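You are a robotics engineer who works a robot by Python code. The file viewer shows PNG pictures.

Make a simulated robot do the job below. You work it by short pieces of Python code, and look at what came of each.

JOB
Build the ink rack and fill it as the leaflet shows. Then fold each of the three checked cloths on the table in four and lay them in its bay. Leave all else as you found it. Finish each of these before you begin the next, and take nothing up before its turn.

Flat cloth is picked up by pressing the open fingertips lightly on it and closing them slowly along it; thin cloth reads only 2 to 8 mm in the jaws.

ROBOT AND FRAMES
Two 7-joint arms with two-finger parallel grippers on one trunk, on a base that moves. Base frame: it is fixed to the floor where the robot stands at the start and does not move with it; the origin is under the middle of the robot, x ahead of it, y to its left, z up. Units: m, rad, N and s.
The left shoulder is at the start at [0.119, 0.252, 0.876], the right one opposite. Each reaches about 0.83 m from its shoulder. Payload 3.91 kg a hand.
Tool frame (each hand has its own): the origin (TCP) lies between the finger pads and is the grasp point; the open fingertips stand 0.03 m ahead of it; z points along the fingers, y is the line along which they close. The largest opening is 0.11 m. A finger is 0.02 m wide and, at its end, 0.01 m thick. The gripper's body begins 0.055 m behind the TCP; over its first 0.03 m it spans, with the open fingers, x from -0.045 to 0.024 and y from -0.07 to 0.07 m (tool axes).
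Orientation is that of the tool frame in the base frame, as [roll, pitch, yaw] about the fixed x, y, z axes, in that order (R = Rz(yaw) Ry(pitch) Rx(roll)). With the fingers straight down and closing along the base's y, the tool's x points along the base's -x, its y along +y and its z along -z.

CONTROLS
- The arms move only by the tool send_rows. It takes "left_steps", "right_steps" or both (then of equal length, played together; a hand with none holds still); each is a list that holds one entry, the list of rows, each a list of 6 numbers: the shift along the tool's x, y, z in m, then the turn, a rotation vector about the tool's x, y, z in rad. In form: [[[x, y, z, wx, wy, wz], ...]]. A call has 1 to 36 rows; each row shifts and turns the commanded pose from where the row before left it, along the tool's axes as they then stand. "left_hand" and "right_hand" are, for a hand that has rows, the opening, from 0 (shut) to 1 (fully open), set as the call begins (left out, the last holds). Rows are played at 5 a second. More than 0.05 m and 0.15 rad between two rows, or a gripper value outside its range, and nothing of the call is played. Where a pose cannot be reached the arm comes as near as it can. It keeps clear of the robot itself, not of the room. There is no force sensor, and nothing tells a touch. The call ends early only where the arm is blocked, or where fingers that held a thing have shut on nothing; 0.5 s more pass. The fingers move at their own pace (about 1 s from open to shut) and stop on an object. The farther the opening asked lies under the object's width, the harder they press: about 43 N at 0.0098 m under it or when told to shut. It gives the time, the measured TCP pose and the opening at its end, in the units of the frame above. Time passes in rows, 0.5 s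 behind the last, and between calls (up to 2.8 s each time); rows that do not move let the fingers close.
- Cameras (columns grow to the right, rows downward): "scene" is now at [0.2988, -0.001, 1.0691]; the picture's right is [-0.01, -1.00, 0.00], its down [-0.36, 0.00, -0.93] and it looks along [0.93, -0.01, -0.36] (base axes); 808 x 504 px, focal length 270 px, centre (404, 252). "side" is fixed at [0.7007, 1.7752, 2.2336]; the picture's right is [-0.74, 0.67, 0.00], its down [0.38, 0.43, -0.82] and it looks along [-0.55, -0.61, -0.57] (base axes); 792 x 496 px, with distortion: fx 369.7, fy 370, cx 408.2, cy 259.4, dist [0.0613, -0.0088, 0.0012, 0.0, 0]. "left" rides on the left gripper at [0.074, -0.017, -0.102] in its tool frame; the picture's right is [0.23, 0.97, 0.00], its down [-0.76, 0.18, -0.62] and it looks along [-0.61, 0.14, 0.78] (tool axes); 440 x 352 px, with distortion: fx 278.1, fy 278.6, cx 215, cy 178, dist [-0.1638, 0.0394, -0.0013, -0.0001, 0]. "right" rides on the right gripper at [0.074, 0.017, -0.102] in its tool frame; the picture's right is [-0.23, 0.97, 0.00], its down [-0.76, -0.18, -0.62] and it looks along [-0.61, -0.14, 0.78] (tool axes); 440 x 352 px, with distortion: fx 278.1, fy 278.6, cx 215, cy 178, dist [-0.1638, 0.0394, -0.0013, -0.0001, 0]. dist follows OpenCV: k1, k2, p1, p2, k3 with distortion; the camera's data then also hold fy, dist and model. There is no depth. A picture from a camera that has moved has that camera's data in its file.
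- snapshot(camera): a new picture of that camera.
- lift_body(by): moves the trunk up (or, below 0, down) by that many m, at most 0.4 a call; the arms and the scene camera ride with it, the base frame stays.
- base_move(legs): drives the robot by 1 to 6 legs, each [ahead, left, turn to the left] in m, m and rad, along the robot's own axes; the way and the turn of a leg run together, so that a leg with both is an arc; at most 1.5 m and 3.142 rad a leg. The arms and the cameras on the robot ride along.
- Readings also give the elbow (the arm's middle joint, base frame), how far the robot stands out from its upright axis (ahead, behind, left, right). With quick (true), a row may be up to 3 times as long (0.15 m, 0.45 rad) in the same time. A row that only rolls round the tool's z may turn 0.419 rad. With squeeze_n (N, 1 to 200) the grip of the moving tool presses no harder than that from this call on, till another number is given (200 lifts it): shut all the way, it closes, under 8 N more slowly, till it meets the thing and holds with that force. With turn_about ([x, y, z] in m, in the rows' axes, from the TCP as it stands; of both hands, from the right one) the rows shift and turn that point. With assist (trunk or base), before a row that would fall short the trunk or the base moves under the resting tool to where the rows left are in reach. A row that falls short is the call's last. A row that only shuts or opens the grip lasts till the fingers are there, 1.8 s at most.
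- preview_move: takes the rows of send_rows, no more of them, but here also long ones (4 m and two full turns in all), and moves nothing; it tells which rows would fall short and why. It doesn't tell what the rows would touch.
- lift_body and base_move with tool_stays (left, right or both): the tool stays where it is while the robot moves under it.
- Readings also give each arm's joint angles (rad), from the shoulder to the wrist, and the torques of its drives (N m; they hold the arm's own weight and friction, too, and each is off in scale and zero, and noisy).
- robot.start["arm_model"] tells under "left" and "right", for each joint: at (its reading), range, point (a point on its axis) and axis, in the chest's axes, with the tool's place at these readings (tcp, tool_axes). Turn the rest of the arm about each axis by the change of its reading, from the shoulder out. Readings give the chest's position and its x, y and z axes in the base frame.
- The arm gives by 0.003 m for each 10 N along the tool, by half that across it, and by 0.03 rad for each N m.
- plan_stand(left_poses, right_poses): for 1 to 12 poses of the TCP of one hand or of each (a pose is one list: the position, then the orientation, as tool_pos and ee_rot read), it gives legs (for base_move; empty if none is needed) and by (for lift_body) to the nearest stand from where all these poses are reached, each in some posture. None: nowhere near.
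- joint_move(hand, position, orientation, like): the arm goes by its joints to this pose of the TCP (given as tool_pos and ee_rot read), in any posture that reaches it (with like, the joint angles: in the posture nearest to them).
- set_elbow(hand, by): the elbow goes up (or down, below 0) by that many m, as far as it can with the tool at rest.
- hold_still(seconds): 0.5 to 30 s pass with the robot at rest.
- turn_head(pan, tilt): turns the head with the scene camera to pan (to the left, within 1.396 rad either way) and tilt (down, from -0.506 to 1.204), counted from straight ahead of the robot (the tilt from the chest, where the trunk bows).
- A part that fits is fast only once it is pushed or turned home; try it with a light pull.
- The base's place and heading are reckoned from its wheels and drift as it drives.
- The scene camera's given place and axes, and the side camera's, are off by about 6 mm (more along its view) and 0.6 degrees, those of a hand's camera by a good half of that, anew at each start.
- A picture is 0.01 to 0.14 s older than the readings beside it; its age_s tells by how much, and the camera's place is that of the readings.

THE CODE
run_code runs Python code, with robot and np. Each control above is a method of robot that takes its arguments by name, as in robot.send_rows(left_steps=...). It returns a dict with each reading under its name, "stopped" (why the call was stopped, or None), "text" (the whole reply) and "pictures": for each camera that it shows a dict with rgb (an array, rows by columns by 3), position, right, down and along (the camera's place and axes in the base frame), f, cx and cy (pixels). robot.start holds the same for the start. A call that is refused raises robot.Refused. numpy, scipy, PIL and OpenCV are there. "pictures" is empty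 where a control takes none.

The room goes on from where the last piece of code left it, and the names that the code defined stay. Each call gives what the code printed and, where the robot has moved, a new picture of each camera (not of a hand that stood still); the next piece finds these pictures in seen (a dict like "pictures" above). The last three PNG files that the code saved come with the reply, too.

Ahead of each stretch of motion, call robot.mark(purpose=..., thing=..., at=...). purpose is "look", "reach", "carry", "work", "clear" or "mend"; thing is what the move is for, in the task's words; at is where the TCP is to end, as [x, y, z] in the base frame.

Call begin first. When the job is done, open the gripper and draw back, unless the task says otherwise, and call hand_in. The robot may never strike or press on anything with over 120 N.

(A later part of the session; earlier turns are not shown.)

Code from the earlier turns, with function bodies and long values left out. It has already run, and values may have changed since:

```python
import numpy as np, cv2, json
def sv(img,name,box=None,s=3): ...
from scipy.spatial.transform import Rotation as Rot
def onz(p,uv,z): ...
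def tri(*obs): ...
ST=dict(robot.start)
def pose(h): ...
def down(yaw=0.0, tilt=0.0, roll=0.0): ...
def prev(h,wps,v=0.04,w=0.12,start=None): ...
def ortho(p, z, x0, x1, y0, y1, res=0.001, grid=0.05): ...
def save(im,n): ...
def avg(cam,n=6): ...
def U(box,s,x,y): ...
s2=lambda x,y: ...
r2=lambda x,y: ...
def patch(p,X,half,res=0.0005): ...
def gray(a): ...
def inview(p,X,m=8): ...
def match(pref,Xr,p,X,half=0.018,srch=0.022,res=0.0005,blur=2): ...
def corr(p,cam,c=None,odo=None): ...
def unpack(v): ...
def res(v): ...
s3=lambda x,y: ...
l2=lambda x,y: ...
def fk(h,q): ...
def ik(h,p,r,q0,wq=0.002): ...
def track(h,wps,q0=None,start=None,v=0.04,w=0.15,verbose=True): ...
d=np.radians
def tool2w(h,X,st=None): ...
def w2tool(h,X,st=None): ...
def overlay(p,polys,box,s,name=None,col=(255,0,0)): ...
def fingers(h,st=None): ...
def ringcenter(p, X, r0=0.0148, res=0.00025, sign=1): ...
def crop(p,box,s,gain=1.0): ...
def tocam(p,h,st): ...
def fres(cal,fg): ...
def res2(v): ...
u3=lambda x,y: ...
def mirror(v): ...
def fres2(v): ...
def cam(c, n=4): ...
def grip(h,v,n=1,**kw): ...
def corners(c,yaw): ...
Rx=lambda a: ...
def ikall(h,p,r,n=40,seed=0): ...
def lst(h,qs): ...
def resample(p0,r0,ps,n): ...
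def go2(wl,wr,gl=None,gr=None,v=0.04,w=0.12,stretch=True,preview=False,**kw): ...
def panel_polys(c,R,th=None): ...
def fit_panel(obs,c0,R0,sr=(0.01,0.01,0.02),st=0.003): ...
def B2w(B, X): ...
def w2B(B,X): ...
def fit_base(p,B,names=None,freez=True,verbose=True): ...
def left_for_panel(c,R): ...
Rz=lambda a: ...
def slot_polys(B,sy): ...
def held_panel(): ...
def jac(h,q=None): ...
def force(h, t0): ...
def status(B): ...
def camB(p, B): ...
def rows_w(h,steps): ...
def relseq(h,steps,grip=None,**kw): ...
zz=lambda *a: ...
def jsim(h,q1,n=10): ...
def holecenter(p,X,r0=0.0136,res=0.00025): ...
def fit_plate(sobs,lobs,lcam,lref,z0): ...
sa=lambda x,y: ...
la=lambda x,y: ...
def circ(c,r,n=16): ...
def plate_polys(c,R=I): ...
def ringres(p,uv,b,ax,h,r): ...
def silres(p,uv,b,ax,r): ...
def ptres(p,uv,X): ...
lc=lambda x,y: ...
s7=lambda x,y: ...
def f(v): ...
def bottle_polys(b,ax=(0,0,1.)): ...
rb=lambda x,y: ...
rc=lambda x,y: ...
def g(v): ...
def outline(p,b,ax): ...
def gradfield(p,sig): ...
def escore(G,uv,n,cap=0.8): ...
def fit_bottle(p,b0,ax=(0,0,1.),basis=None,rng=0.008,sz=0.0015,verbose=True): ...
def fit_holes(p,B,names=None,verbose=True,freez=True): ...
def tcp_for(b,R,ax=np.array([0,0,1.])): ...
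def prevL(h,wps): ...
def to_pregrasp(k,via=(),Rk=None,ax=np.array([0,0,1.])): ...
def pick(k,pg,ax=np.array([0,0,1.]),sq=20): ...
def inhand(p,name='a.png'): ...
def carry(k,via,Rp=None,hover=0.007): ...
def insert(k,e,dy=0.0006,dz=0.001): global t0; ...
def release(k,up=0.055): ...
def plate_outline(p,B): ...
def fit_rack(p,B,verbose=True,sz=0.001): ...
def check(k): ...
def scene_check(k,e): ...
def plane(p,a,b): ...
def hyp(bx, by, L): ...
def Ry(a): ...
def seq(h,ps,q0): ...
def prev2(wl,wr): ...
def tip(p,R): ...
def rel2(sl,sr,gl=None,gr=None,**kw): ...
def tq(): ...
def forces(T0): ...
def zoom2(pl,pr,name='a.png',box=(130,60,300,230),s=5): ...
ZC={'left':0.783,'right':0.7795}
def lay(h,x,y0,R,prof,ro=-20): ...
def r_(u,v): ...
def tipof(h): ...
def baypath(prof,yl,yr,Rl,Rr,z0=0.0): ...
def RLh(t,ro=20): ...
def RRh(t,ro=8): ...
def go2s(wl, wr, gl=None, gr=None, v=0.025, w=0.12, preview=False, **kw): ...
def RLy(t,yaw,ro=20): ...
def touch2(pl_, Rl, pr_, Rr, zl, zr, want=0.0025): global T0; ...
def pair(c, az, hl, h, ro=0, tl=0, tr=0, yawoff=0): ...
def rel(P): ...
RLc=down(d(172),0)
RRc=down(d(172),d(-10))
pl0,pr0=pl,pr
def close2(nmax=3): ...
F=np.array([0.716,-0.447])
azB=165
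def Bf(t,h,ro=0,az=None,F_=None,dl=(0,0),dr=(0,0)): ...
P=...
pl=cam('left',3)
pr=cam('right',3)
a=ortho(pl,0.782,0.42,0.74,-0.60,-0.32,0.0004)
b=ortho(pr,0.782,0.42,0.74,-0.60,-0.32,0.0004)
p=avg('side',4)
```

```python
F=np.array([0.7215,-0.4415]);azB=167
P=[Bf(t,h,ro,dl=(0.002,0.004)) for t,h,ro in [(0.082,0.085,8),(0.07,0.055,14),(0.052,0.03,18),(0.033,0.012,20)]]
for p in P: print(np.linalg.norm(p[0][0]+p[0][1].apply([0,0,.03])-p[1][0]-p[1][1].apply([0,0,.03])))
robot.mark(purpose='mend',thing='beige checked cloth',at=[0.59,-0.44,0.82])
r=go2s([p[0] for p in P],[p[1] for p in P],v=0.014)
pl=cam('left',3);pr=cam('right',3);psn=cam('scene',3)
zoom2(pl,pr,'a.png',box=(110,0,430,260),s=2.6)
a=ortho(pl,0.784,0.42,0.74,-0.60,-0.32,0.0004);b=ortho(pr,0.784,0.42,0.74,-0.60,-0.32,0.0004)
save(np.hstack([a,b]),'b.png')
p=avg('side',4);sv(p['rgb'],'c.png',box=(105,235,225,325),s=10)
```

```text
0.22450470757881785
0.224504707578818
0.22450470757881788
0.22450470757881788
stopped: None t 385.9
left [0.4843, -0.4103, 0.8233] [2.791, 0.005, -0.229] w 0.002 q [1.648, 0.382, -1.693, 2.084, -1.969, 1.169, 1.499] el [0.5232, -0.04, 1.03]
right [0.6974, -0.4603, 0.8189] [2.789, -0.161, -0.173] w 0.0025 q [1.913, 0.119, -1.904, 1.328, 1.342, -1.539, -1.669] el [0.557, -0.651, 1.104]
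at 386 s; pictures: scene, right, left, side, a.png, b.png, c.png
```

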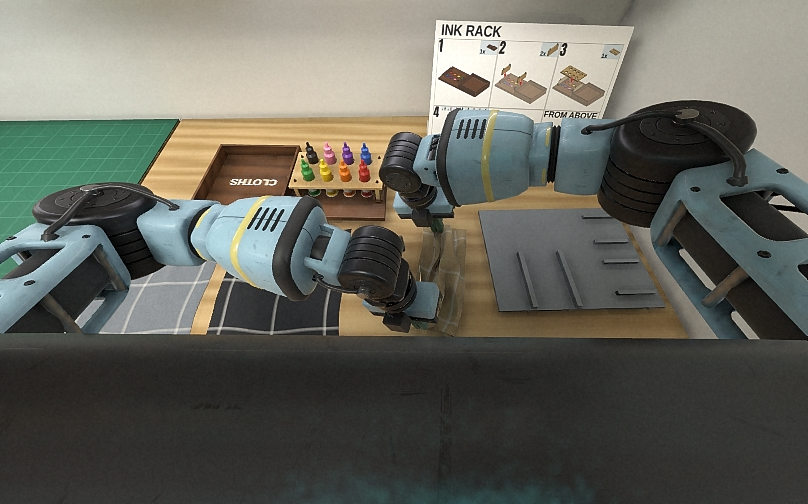

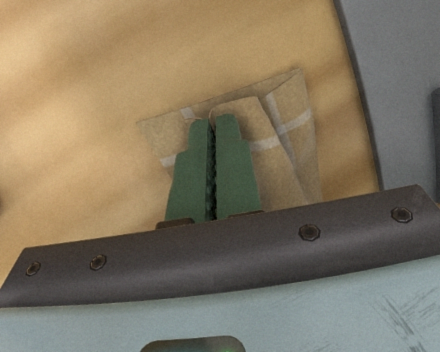

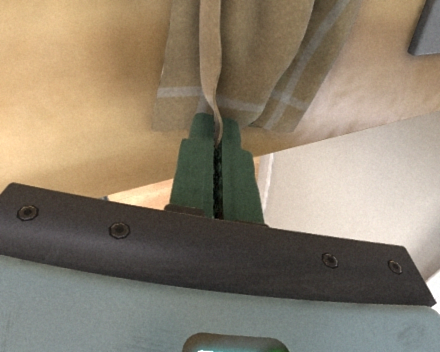

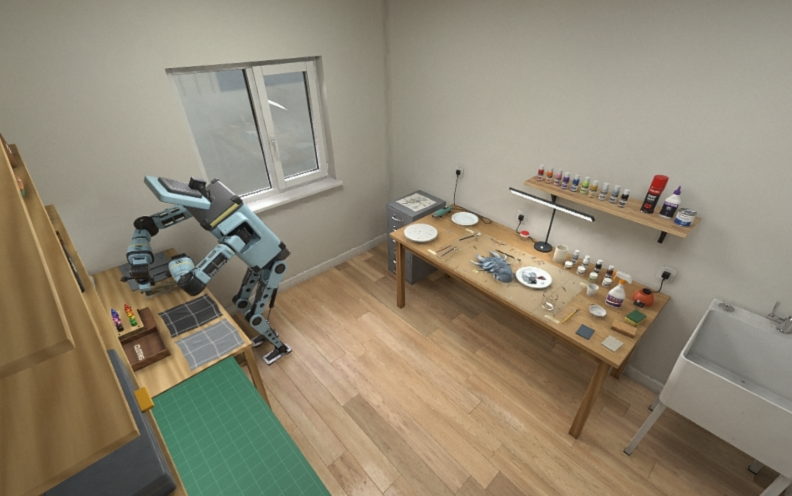

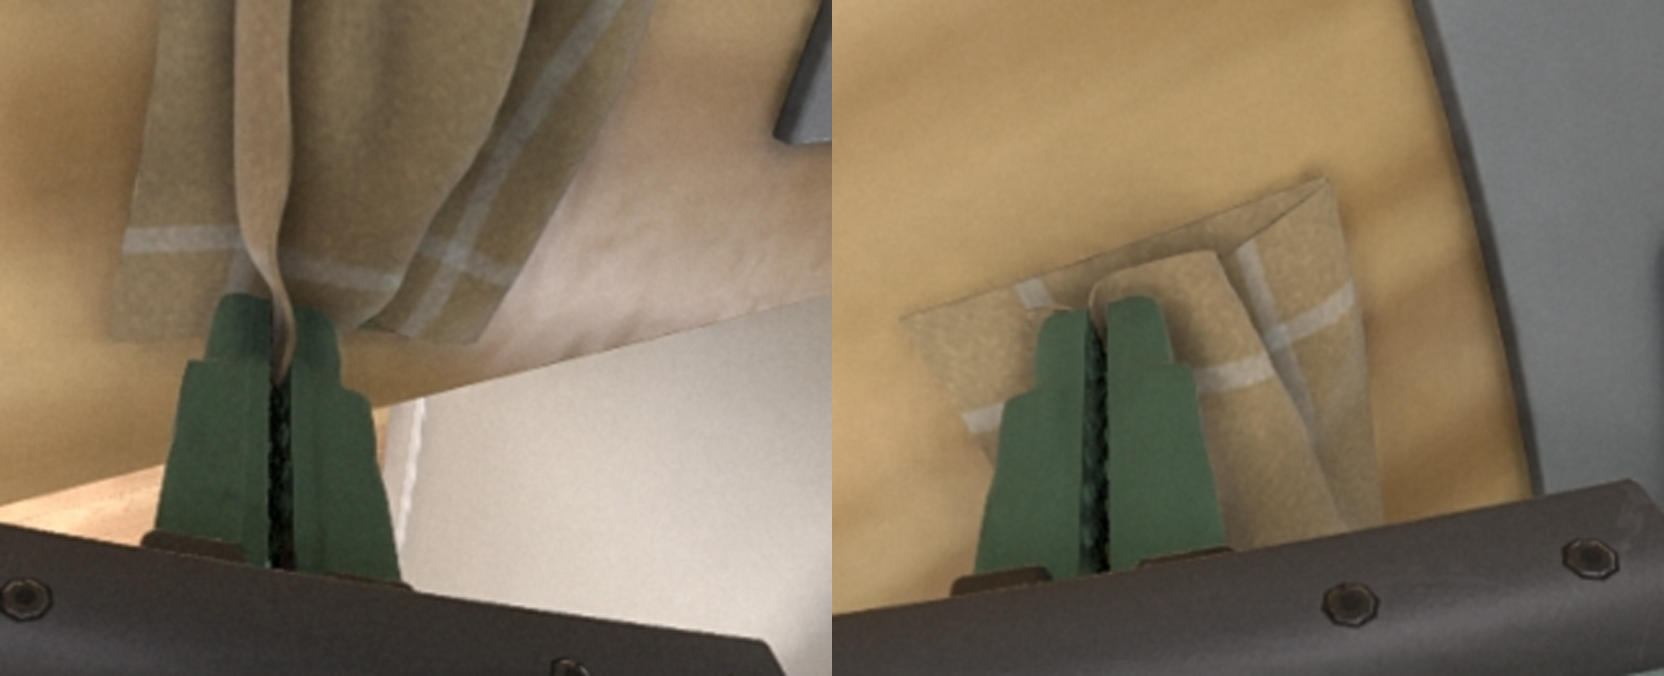

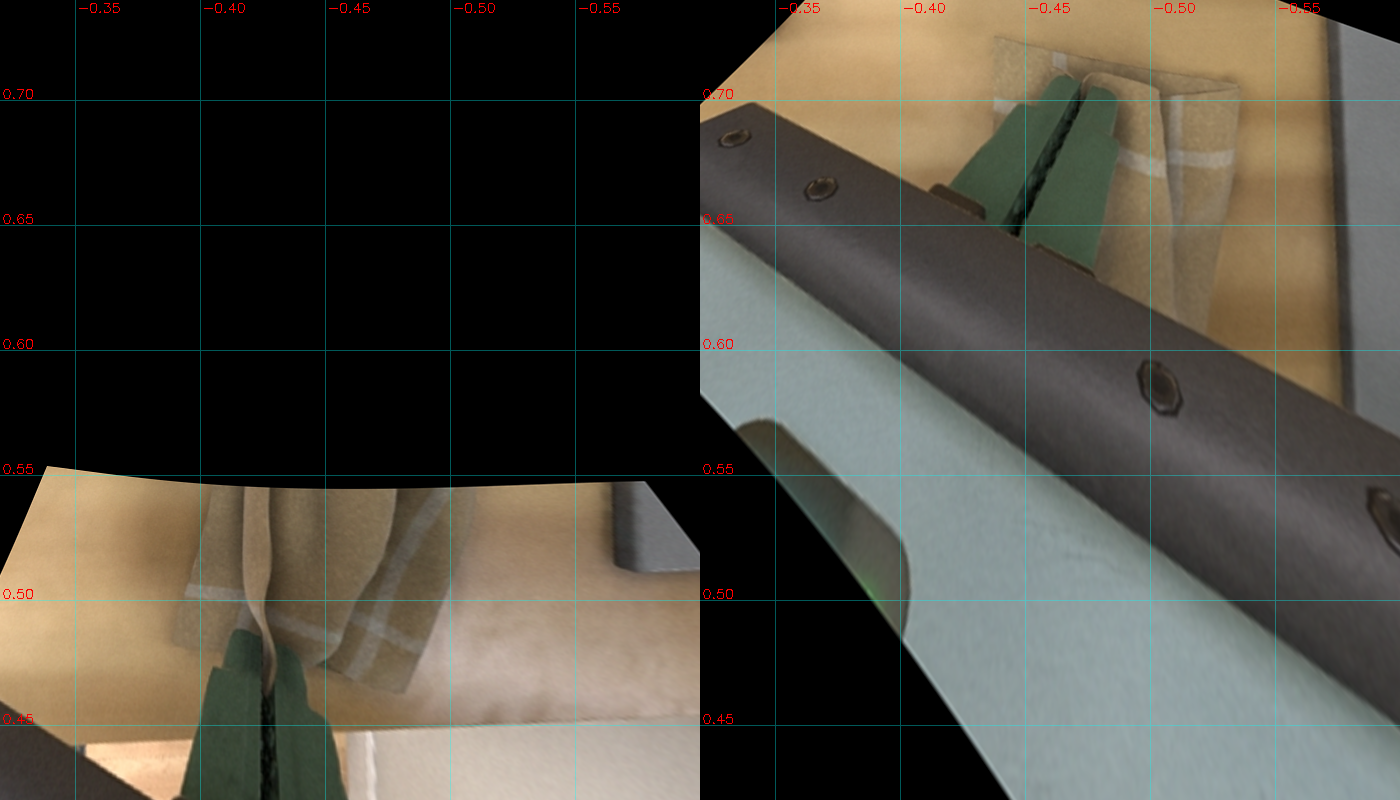

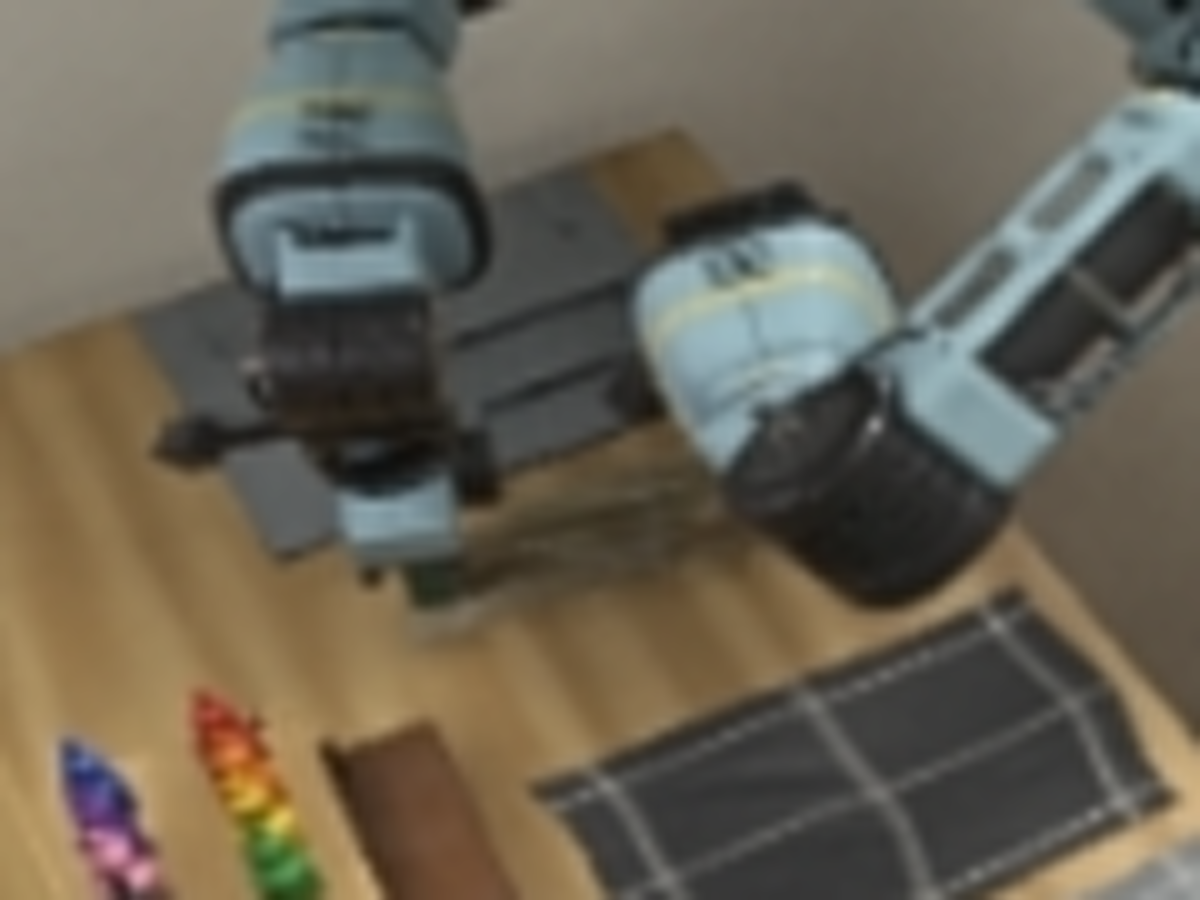

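```python
robot.mark(purpose='mend',thing='beige checked cloth',at=[0.57,-0.53,0.90])
P=[Bf(t,h,ro,dl=(0.002,0.004)) for t,h,ro in [(0.045,0.055,16),(0.085,0.092,9),(0.13,0.088,4)]]
r=go2s([p[0] for p in P],[p[1] for p in P],v=0.018)
pl=cam('left',3);pr=cam('right',3)
zoom2(pl,pr,'a.png',box=(40,0,360,260),s=2.6)
a=ortho(pl,0.782,0.42,0.74,-0.60,-0.32,0.0004);b=ortho(pr,0.782,0.42,0.74,-0.60,-0.32,0.0004)
save(np.hstack([a,b]),'b.png')
p=avg('side',4);sv(p['rgb'],'c.png',box=(105,235,225,325),s=10)
```

```text
stopped: None t 388.6
left [0.4607, -0.5121, 0.9009] [3.072, -0.005, -0.225] w 0.002 q [1.848, -0.11, -1.625, 1.836, -1.758, 1.513, 1.724] el [0.549, -0.202, 1.0931]
right [0.6743, -0.5615, 0.8968] [3.065, -0.178, -0.209] w 0.0025 q [2.039, 0.627, -1.798, 1.843, 1.34, -1.414, -1.67] el [0.513, -0.8119, 1.149]
at 389 s; pictures: scene, right, left, side, a.png, b.png, c.png
```

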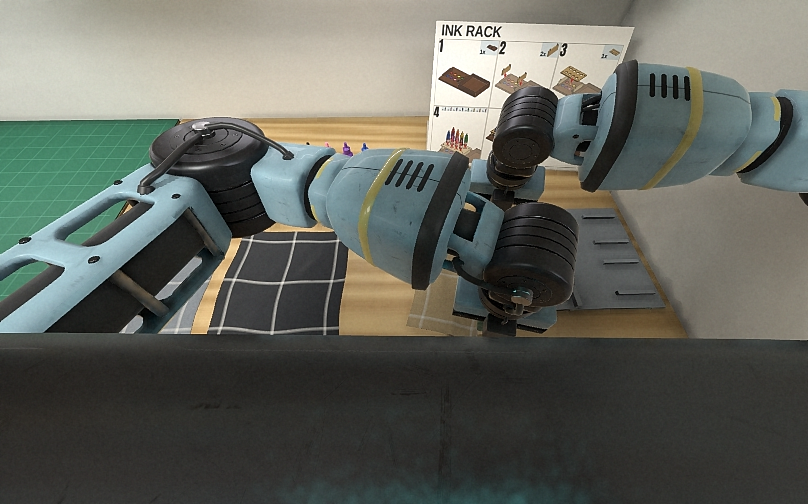

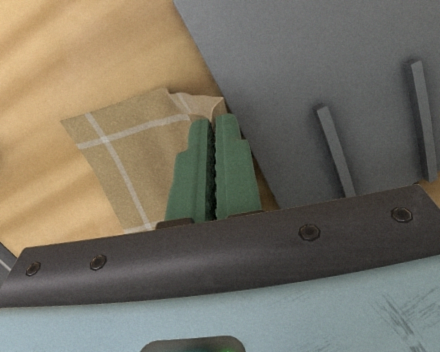

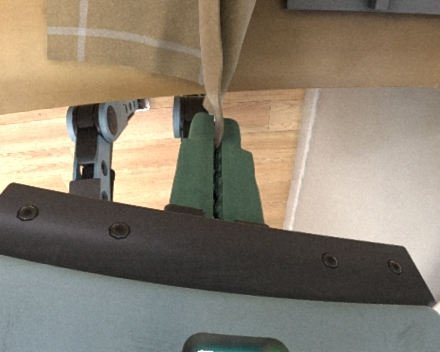

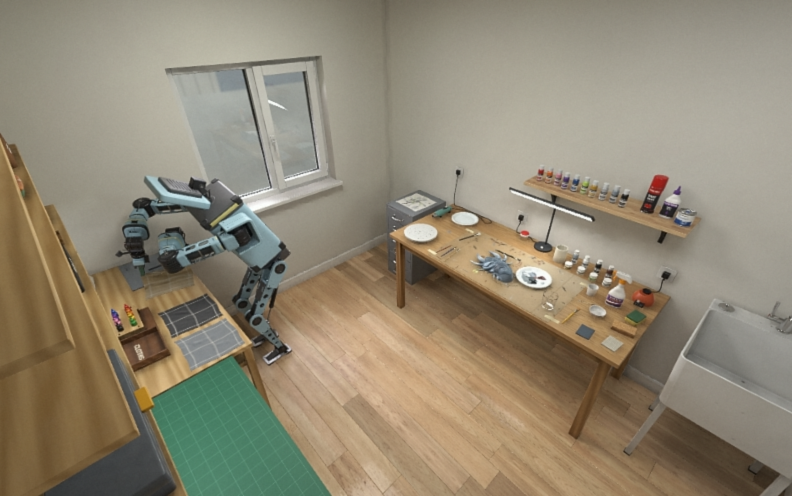

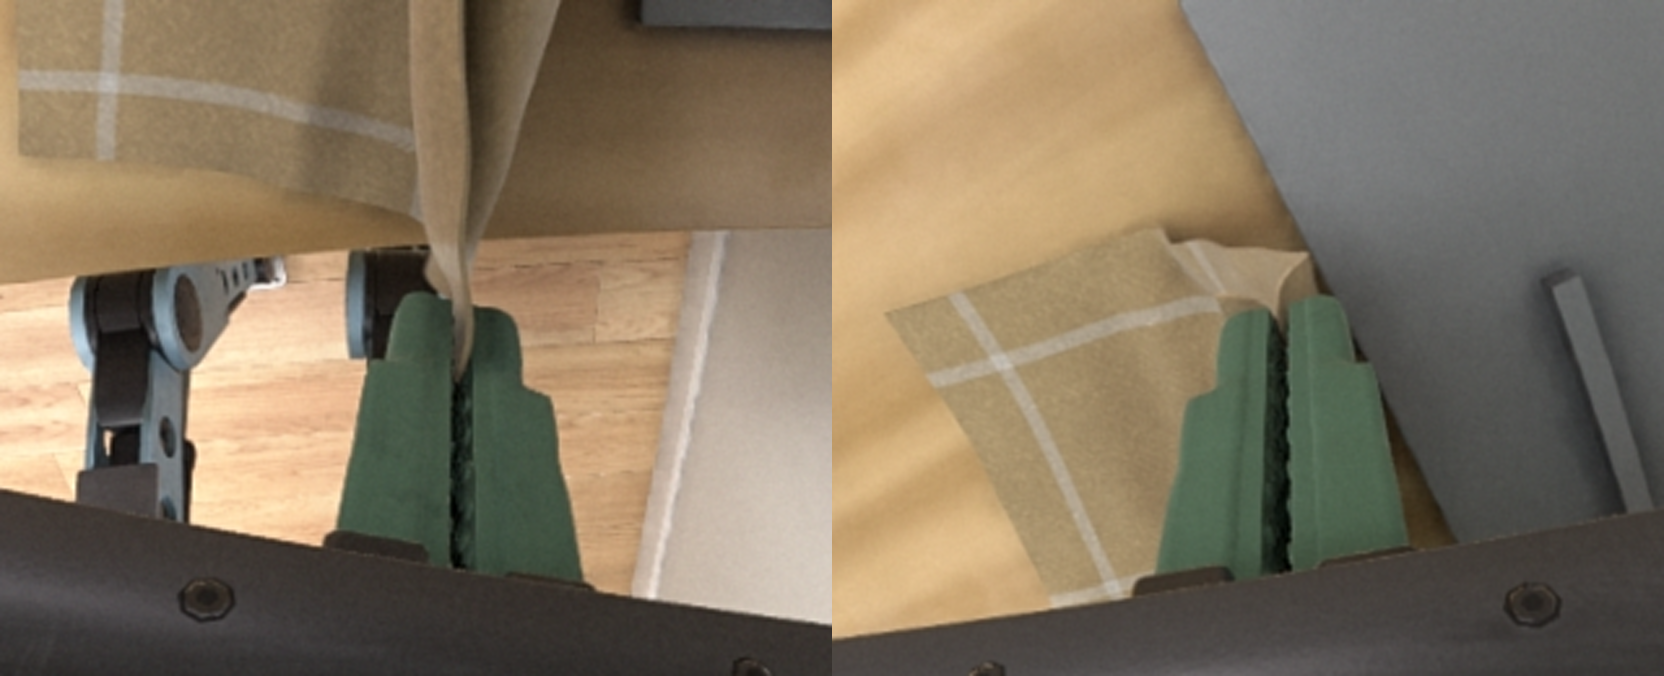

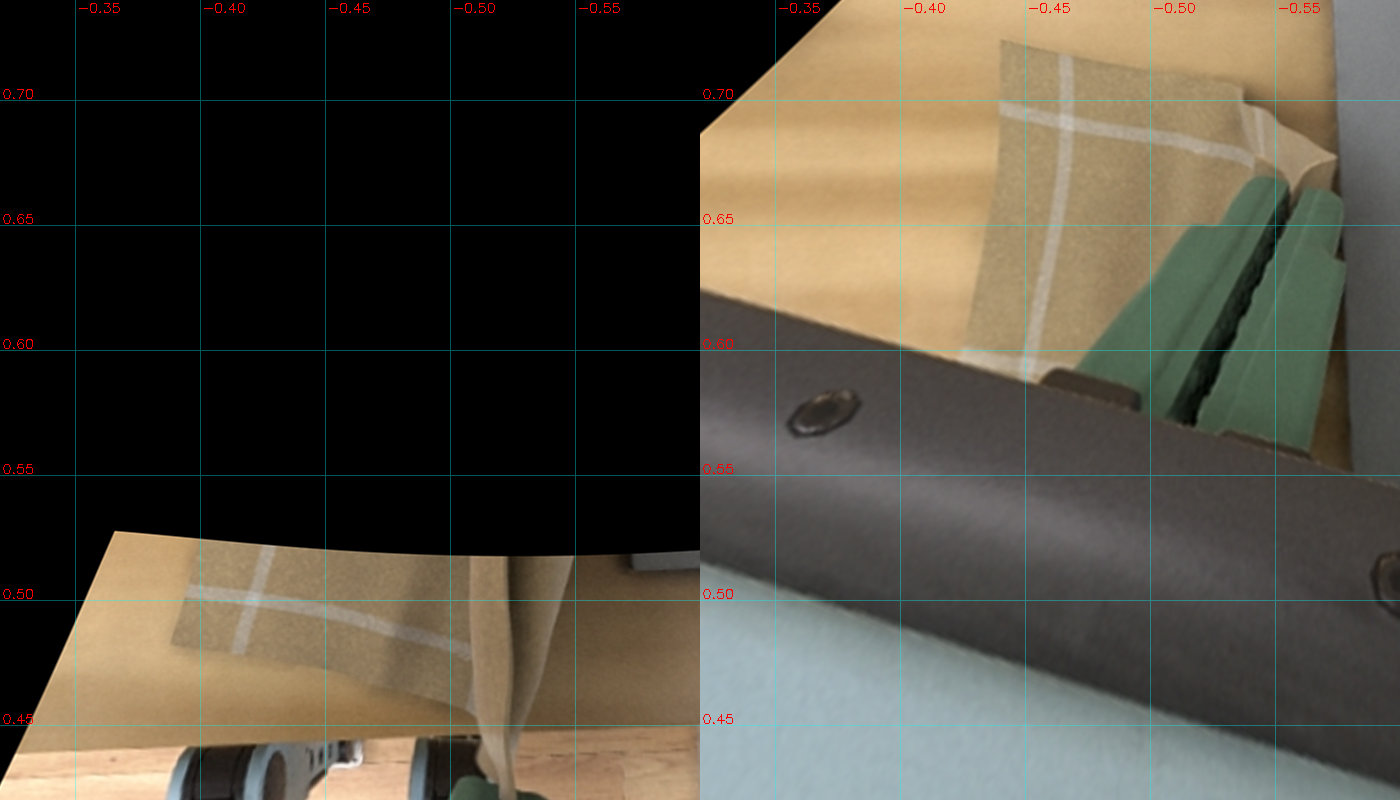

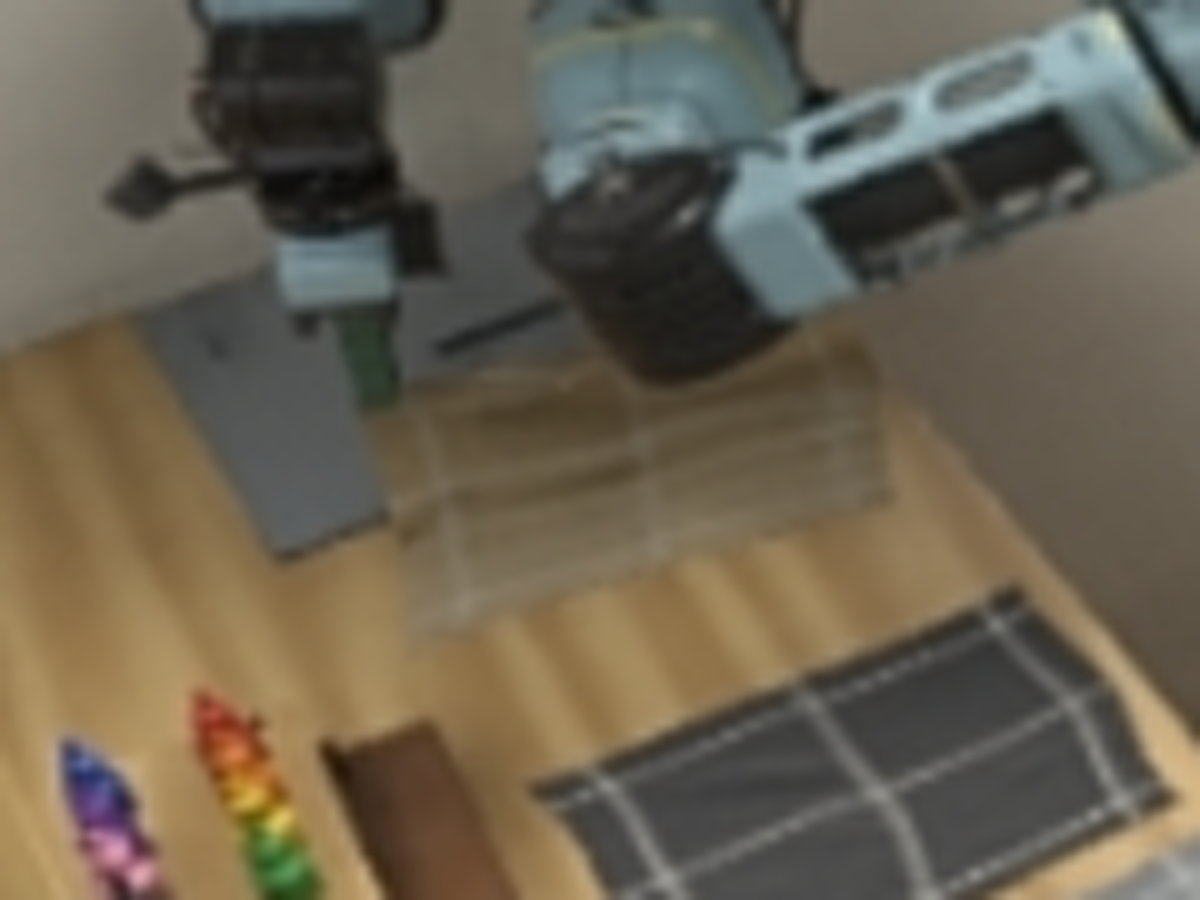

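```python
P=[Bf(t,h,ro,dl=(0.002,0.004)) for t,h,ro in [(0.165,0.076,10),(0.195,0.052,15)]]
r=go2s([p[0] for p in P],[p[1] for p in P],v=0.016)
pl=cam('left',3);pr=cam('right',3)
zoom2(pl,pr,'a.png',box=(0,0,320,260),s=2.6)
a=ortho(pl,0.782,0.42,0.74,-0.64,-0.36,0.0004);b=ortho(pr,0.782,0.42,0.74,-0.64,-0.36,0.0004)
save(np.hstack([a,b]),'b.png')
p=avg('side',4);sv(p['rgb'],'c.png',box=(105,235,225,325),s=10)
```

```text
stopped: None t 390.4
left [0.4466, -0.5701, 0.8643] [2.878, 0.005, -0.225] w 0.002 q [1.719, -0.171, -1.66, 1.728, -1.89, 1.319, 1.688] el [0.534, -0.223, 1.053]
right [0.6602, -0.6199, 0.86] [2.88, -0.171, -0.186] w 0.0025 q [2.025, 0.668, -1.915, 1.852, 1.267, -1.477, -1.691] el [0.505, -0.8249, 1.1421]
at 391 s; pictures: scene, right, left, side, a.png, b.png, c.png
```

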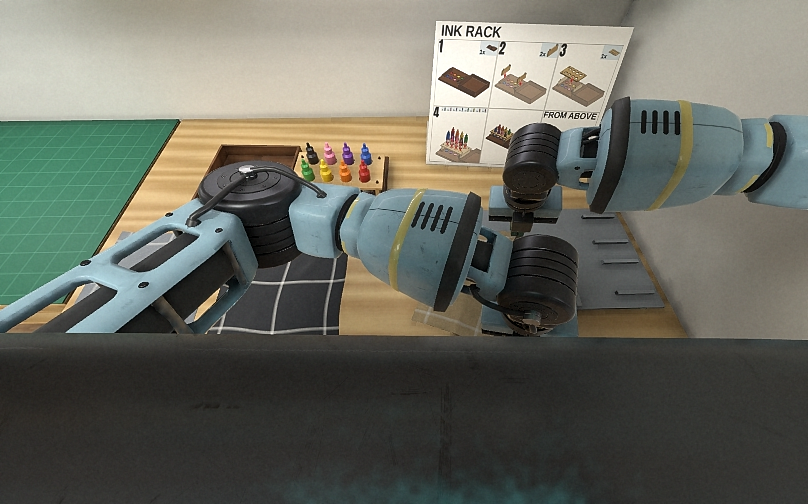

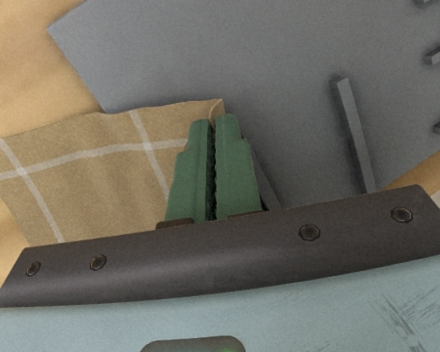

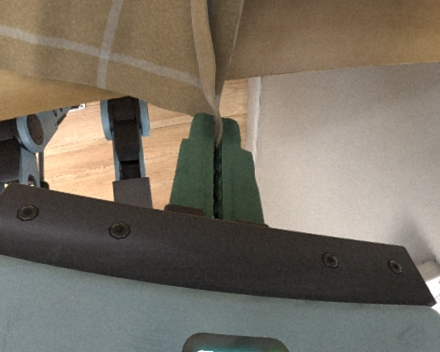

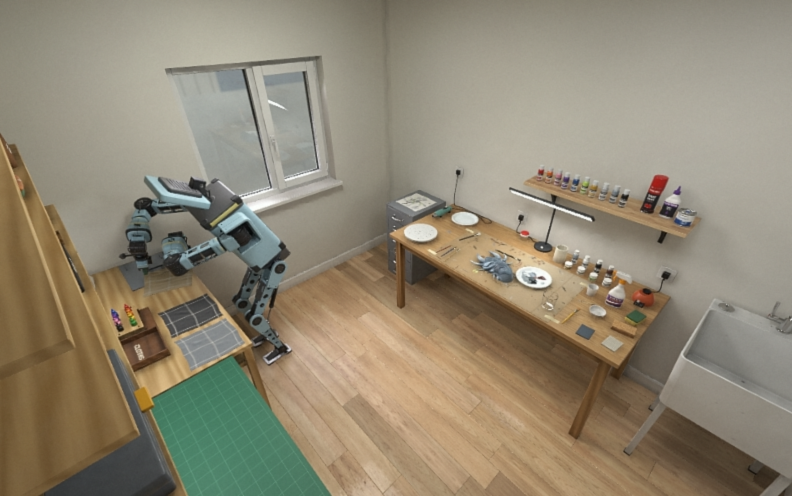

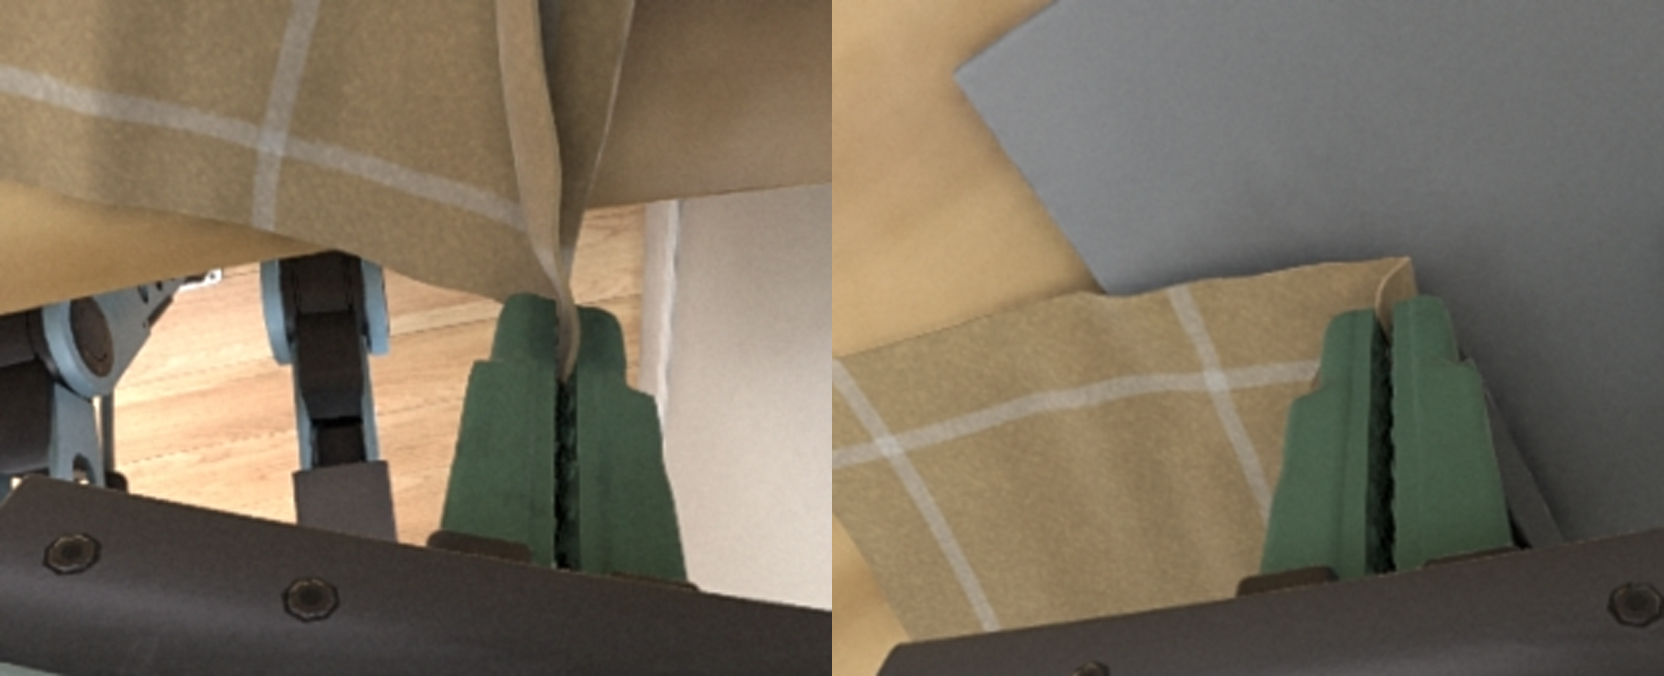

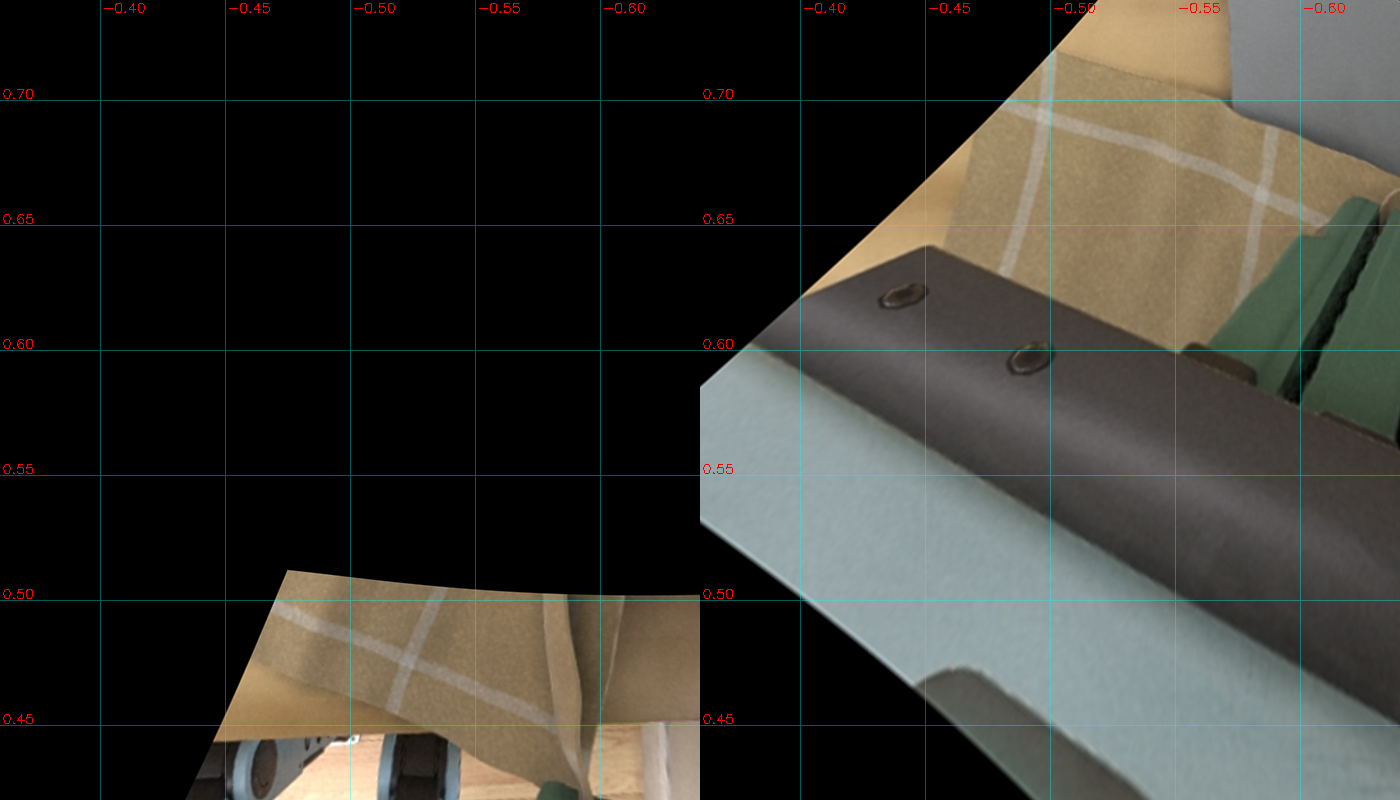

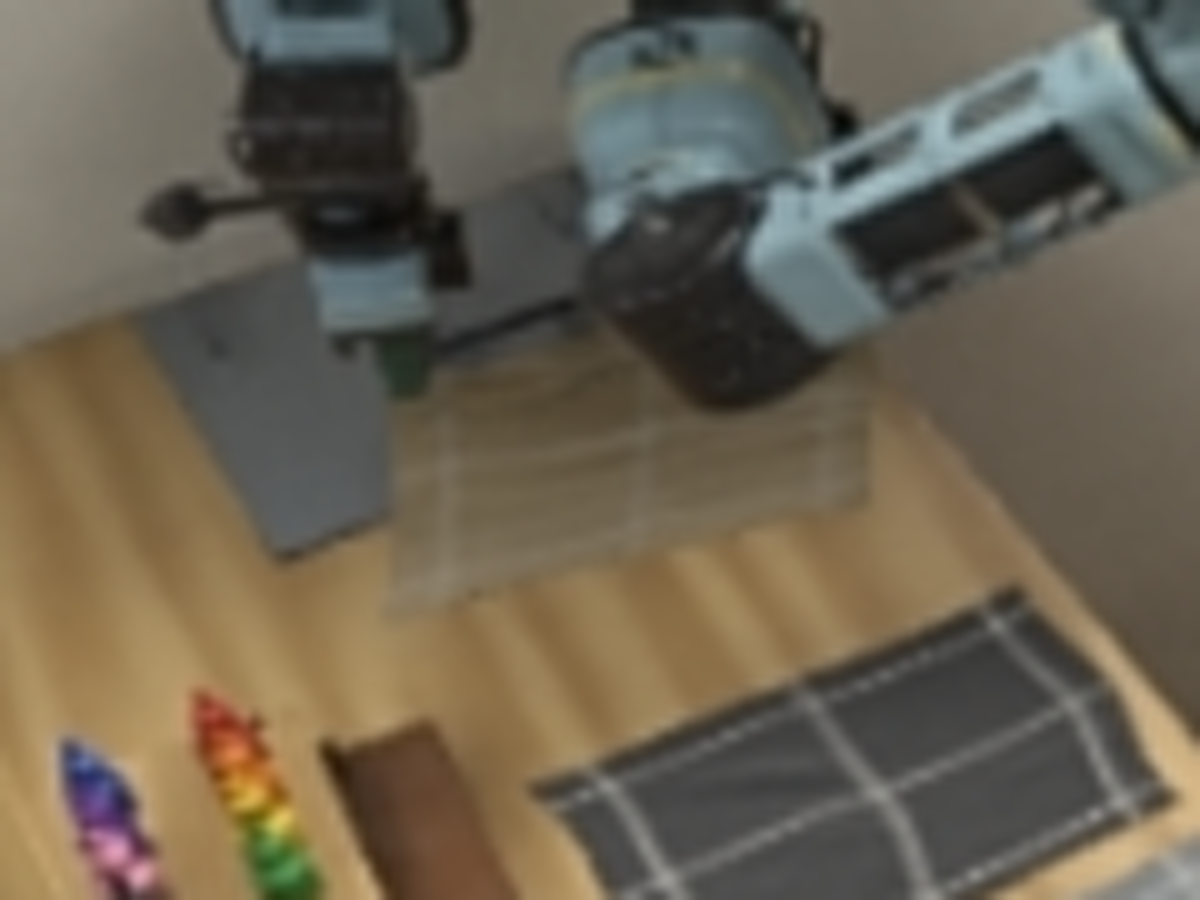

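```python
psn=cam('scene',3);print(onz(psn,(412,321.5),0.781))
F=np.array([0.722,-0.474]);azB=163.5
robot.mark(purpose='mend',thing='beige checked cloth',at=[0.58,-0.50,0.88])
P=[Bf(t,h,ro,dl=(0.002,0.004)) for t,h,ro in [(0.145,0.07,12),(0.115,0.08,12),(0.085,0.073,15),(0.065,0.06,18)]]
r=go2s([p[0] for p in P],[p[1] for p in P],v=0.016)
pl=cam('left',3);pr=cam('right',3)
zoom2(pl,pr,'a.png',box=(60,0,380,260),s=2.6)
a=ortho(pl,0.782,0.42,0.74,-0.64,-0.36,0.0004);b=ortho(pr,0.782,0.42,0.74,-0.64,-0.36,0.0004)
save(np.hstack([a,b]),'b.png')
p=avg('side',4);sv(p['rgb'],'c.png',box=(105,235,225,325),s=10)
```

```text
[ 0.4867 -0.4042  0.781 ]
stopped: None t 393.0
left [0.4775, -0.4578, 0.871] [2.827, -0.003, -0.291] w 0.002 q [1.744, 0.208, -1.635, 2.032, -1.859, 1.269, 1.538] el [0.545, -0.0971, 1.0571]
right [0.6887, -0.5209, 0.868] [2.82, -0.16, -0.236] w 0.0025 q [2.007, 0.337, -1.866, 1.569, 1.379, -1.581, -1.618] el [0.55, -0.723, 1.137]
at 393 s; pictures: scene, right, left, side, a.png, b.png, c.png
```

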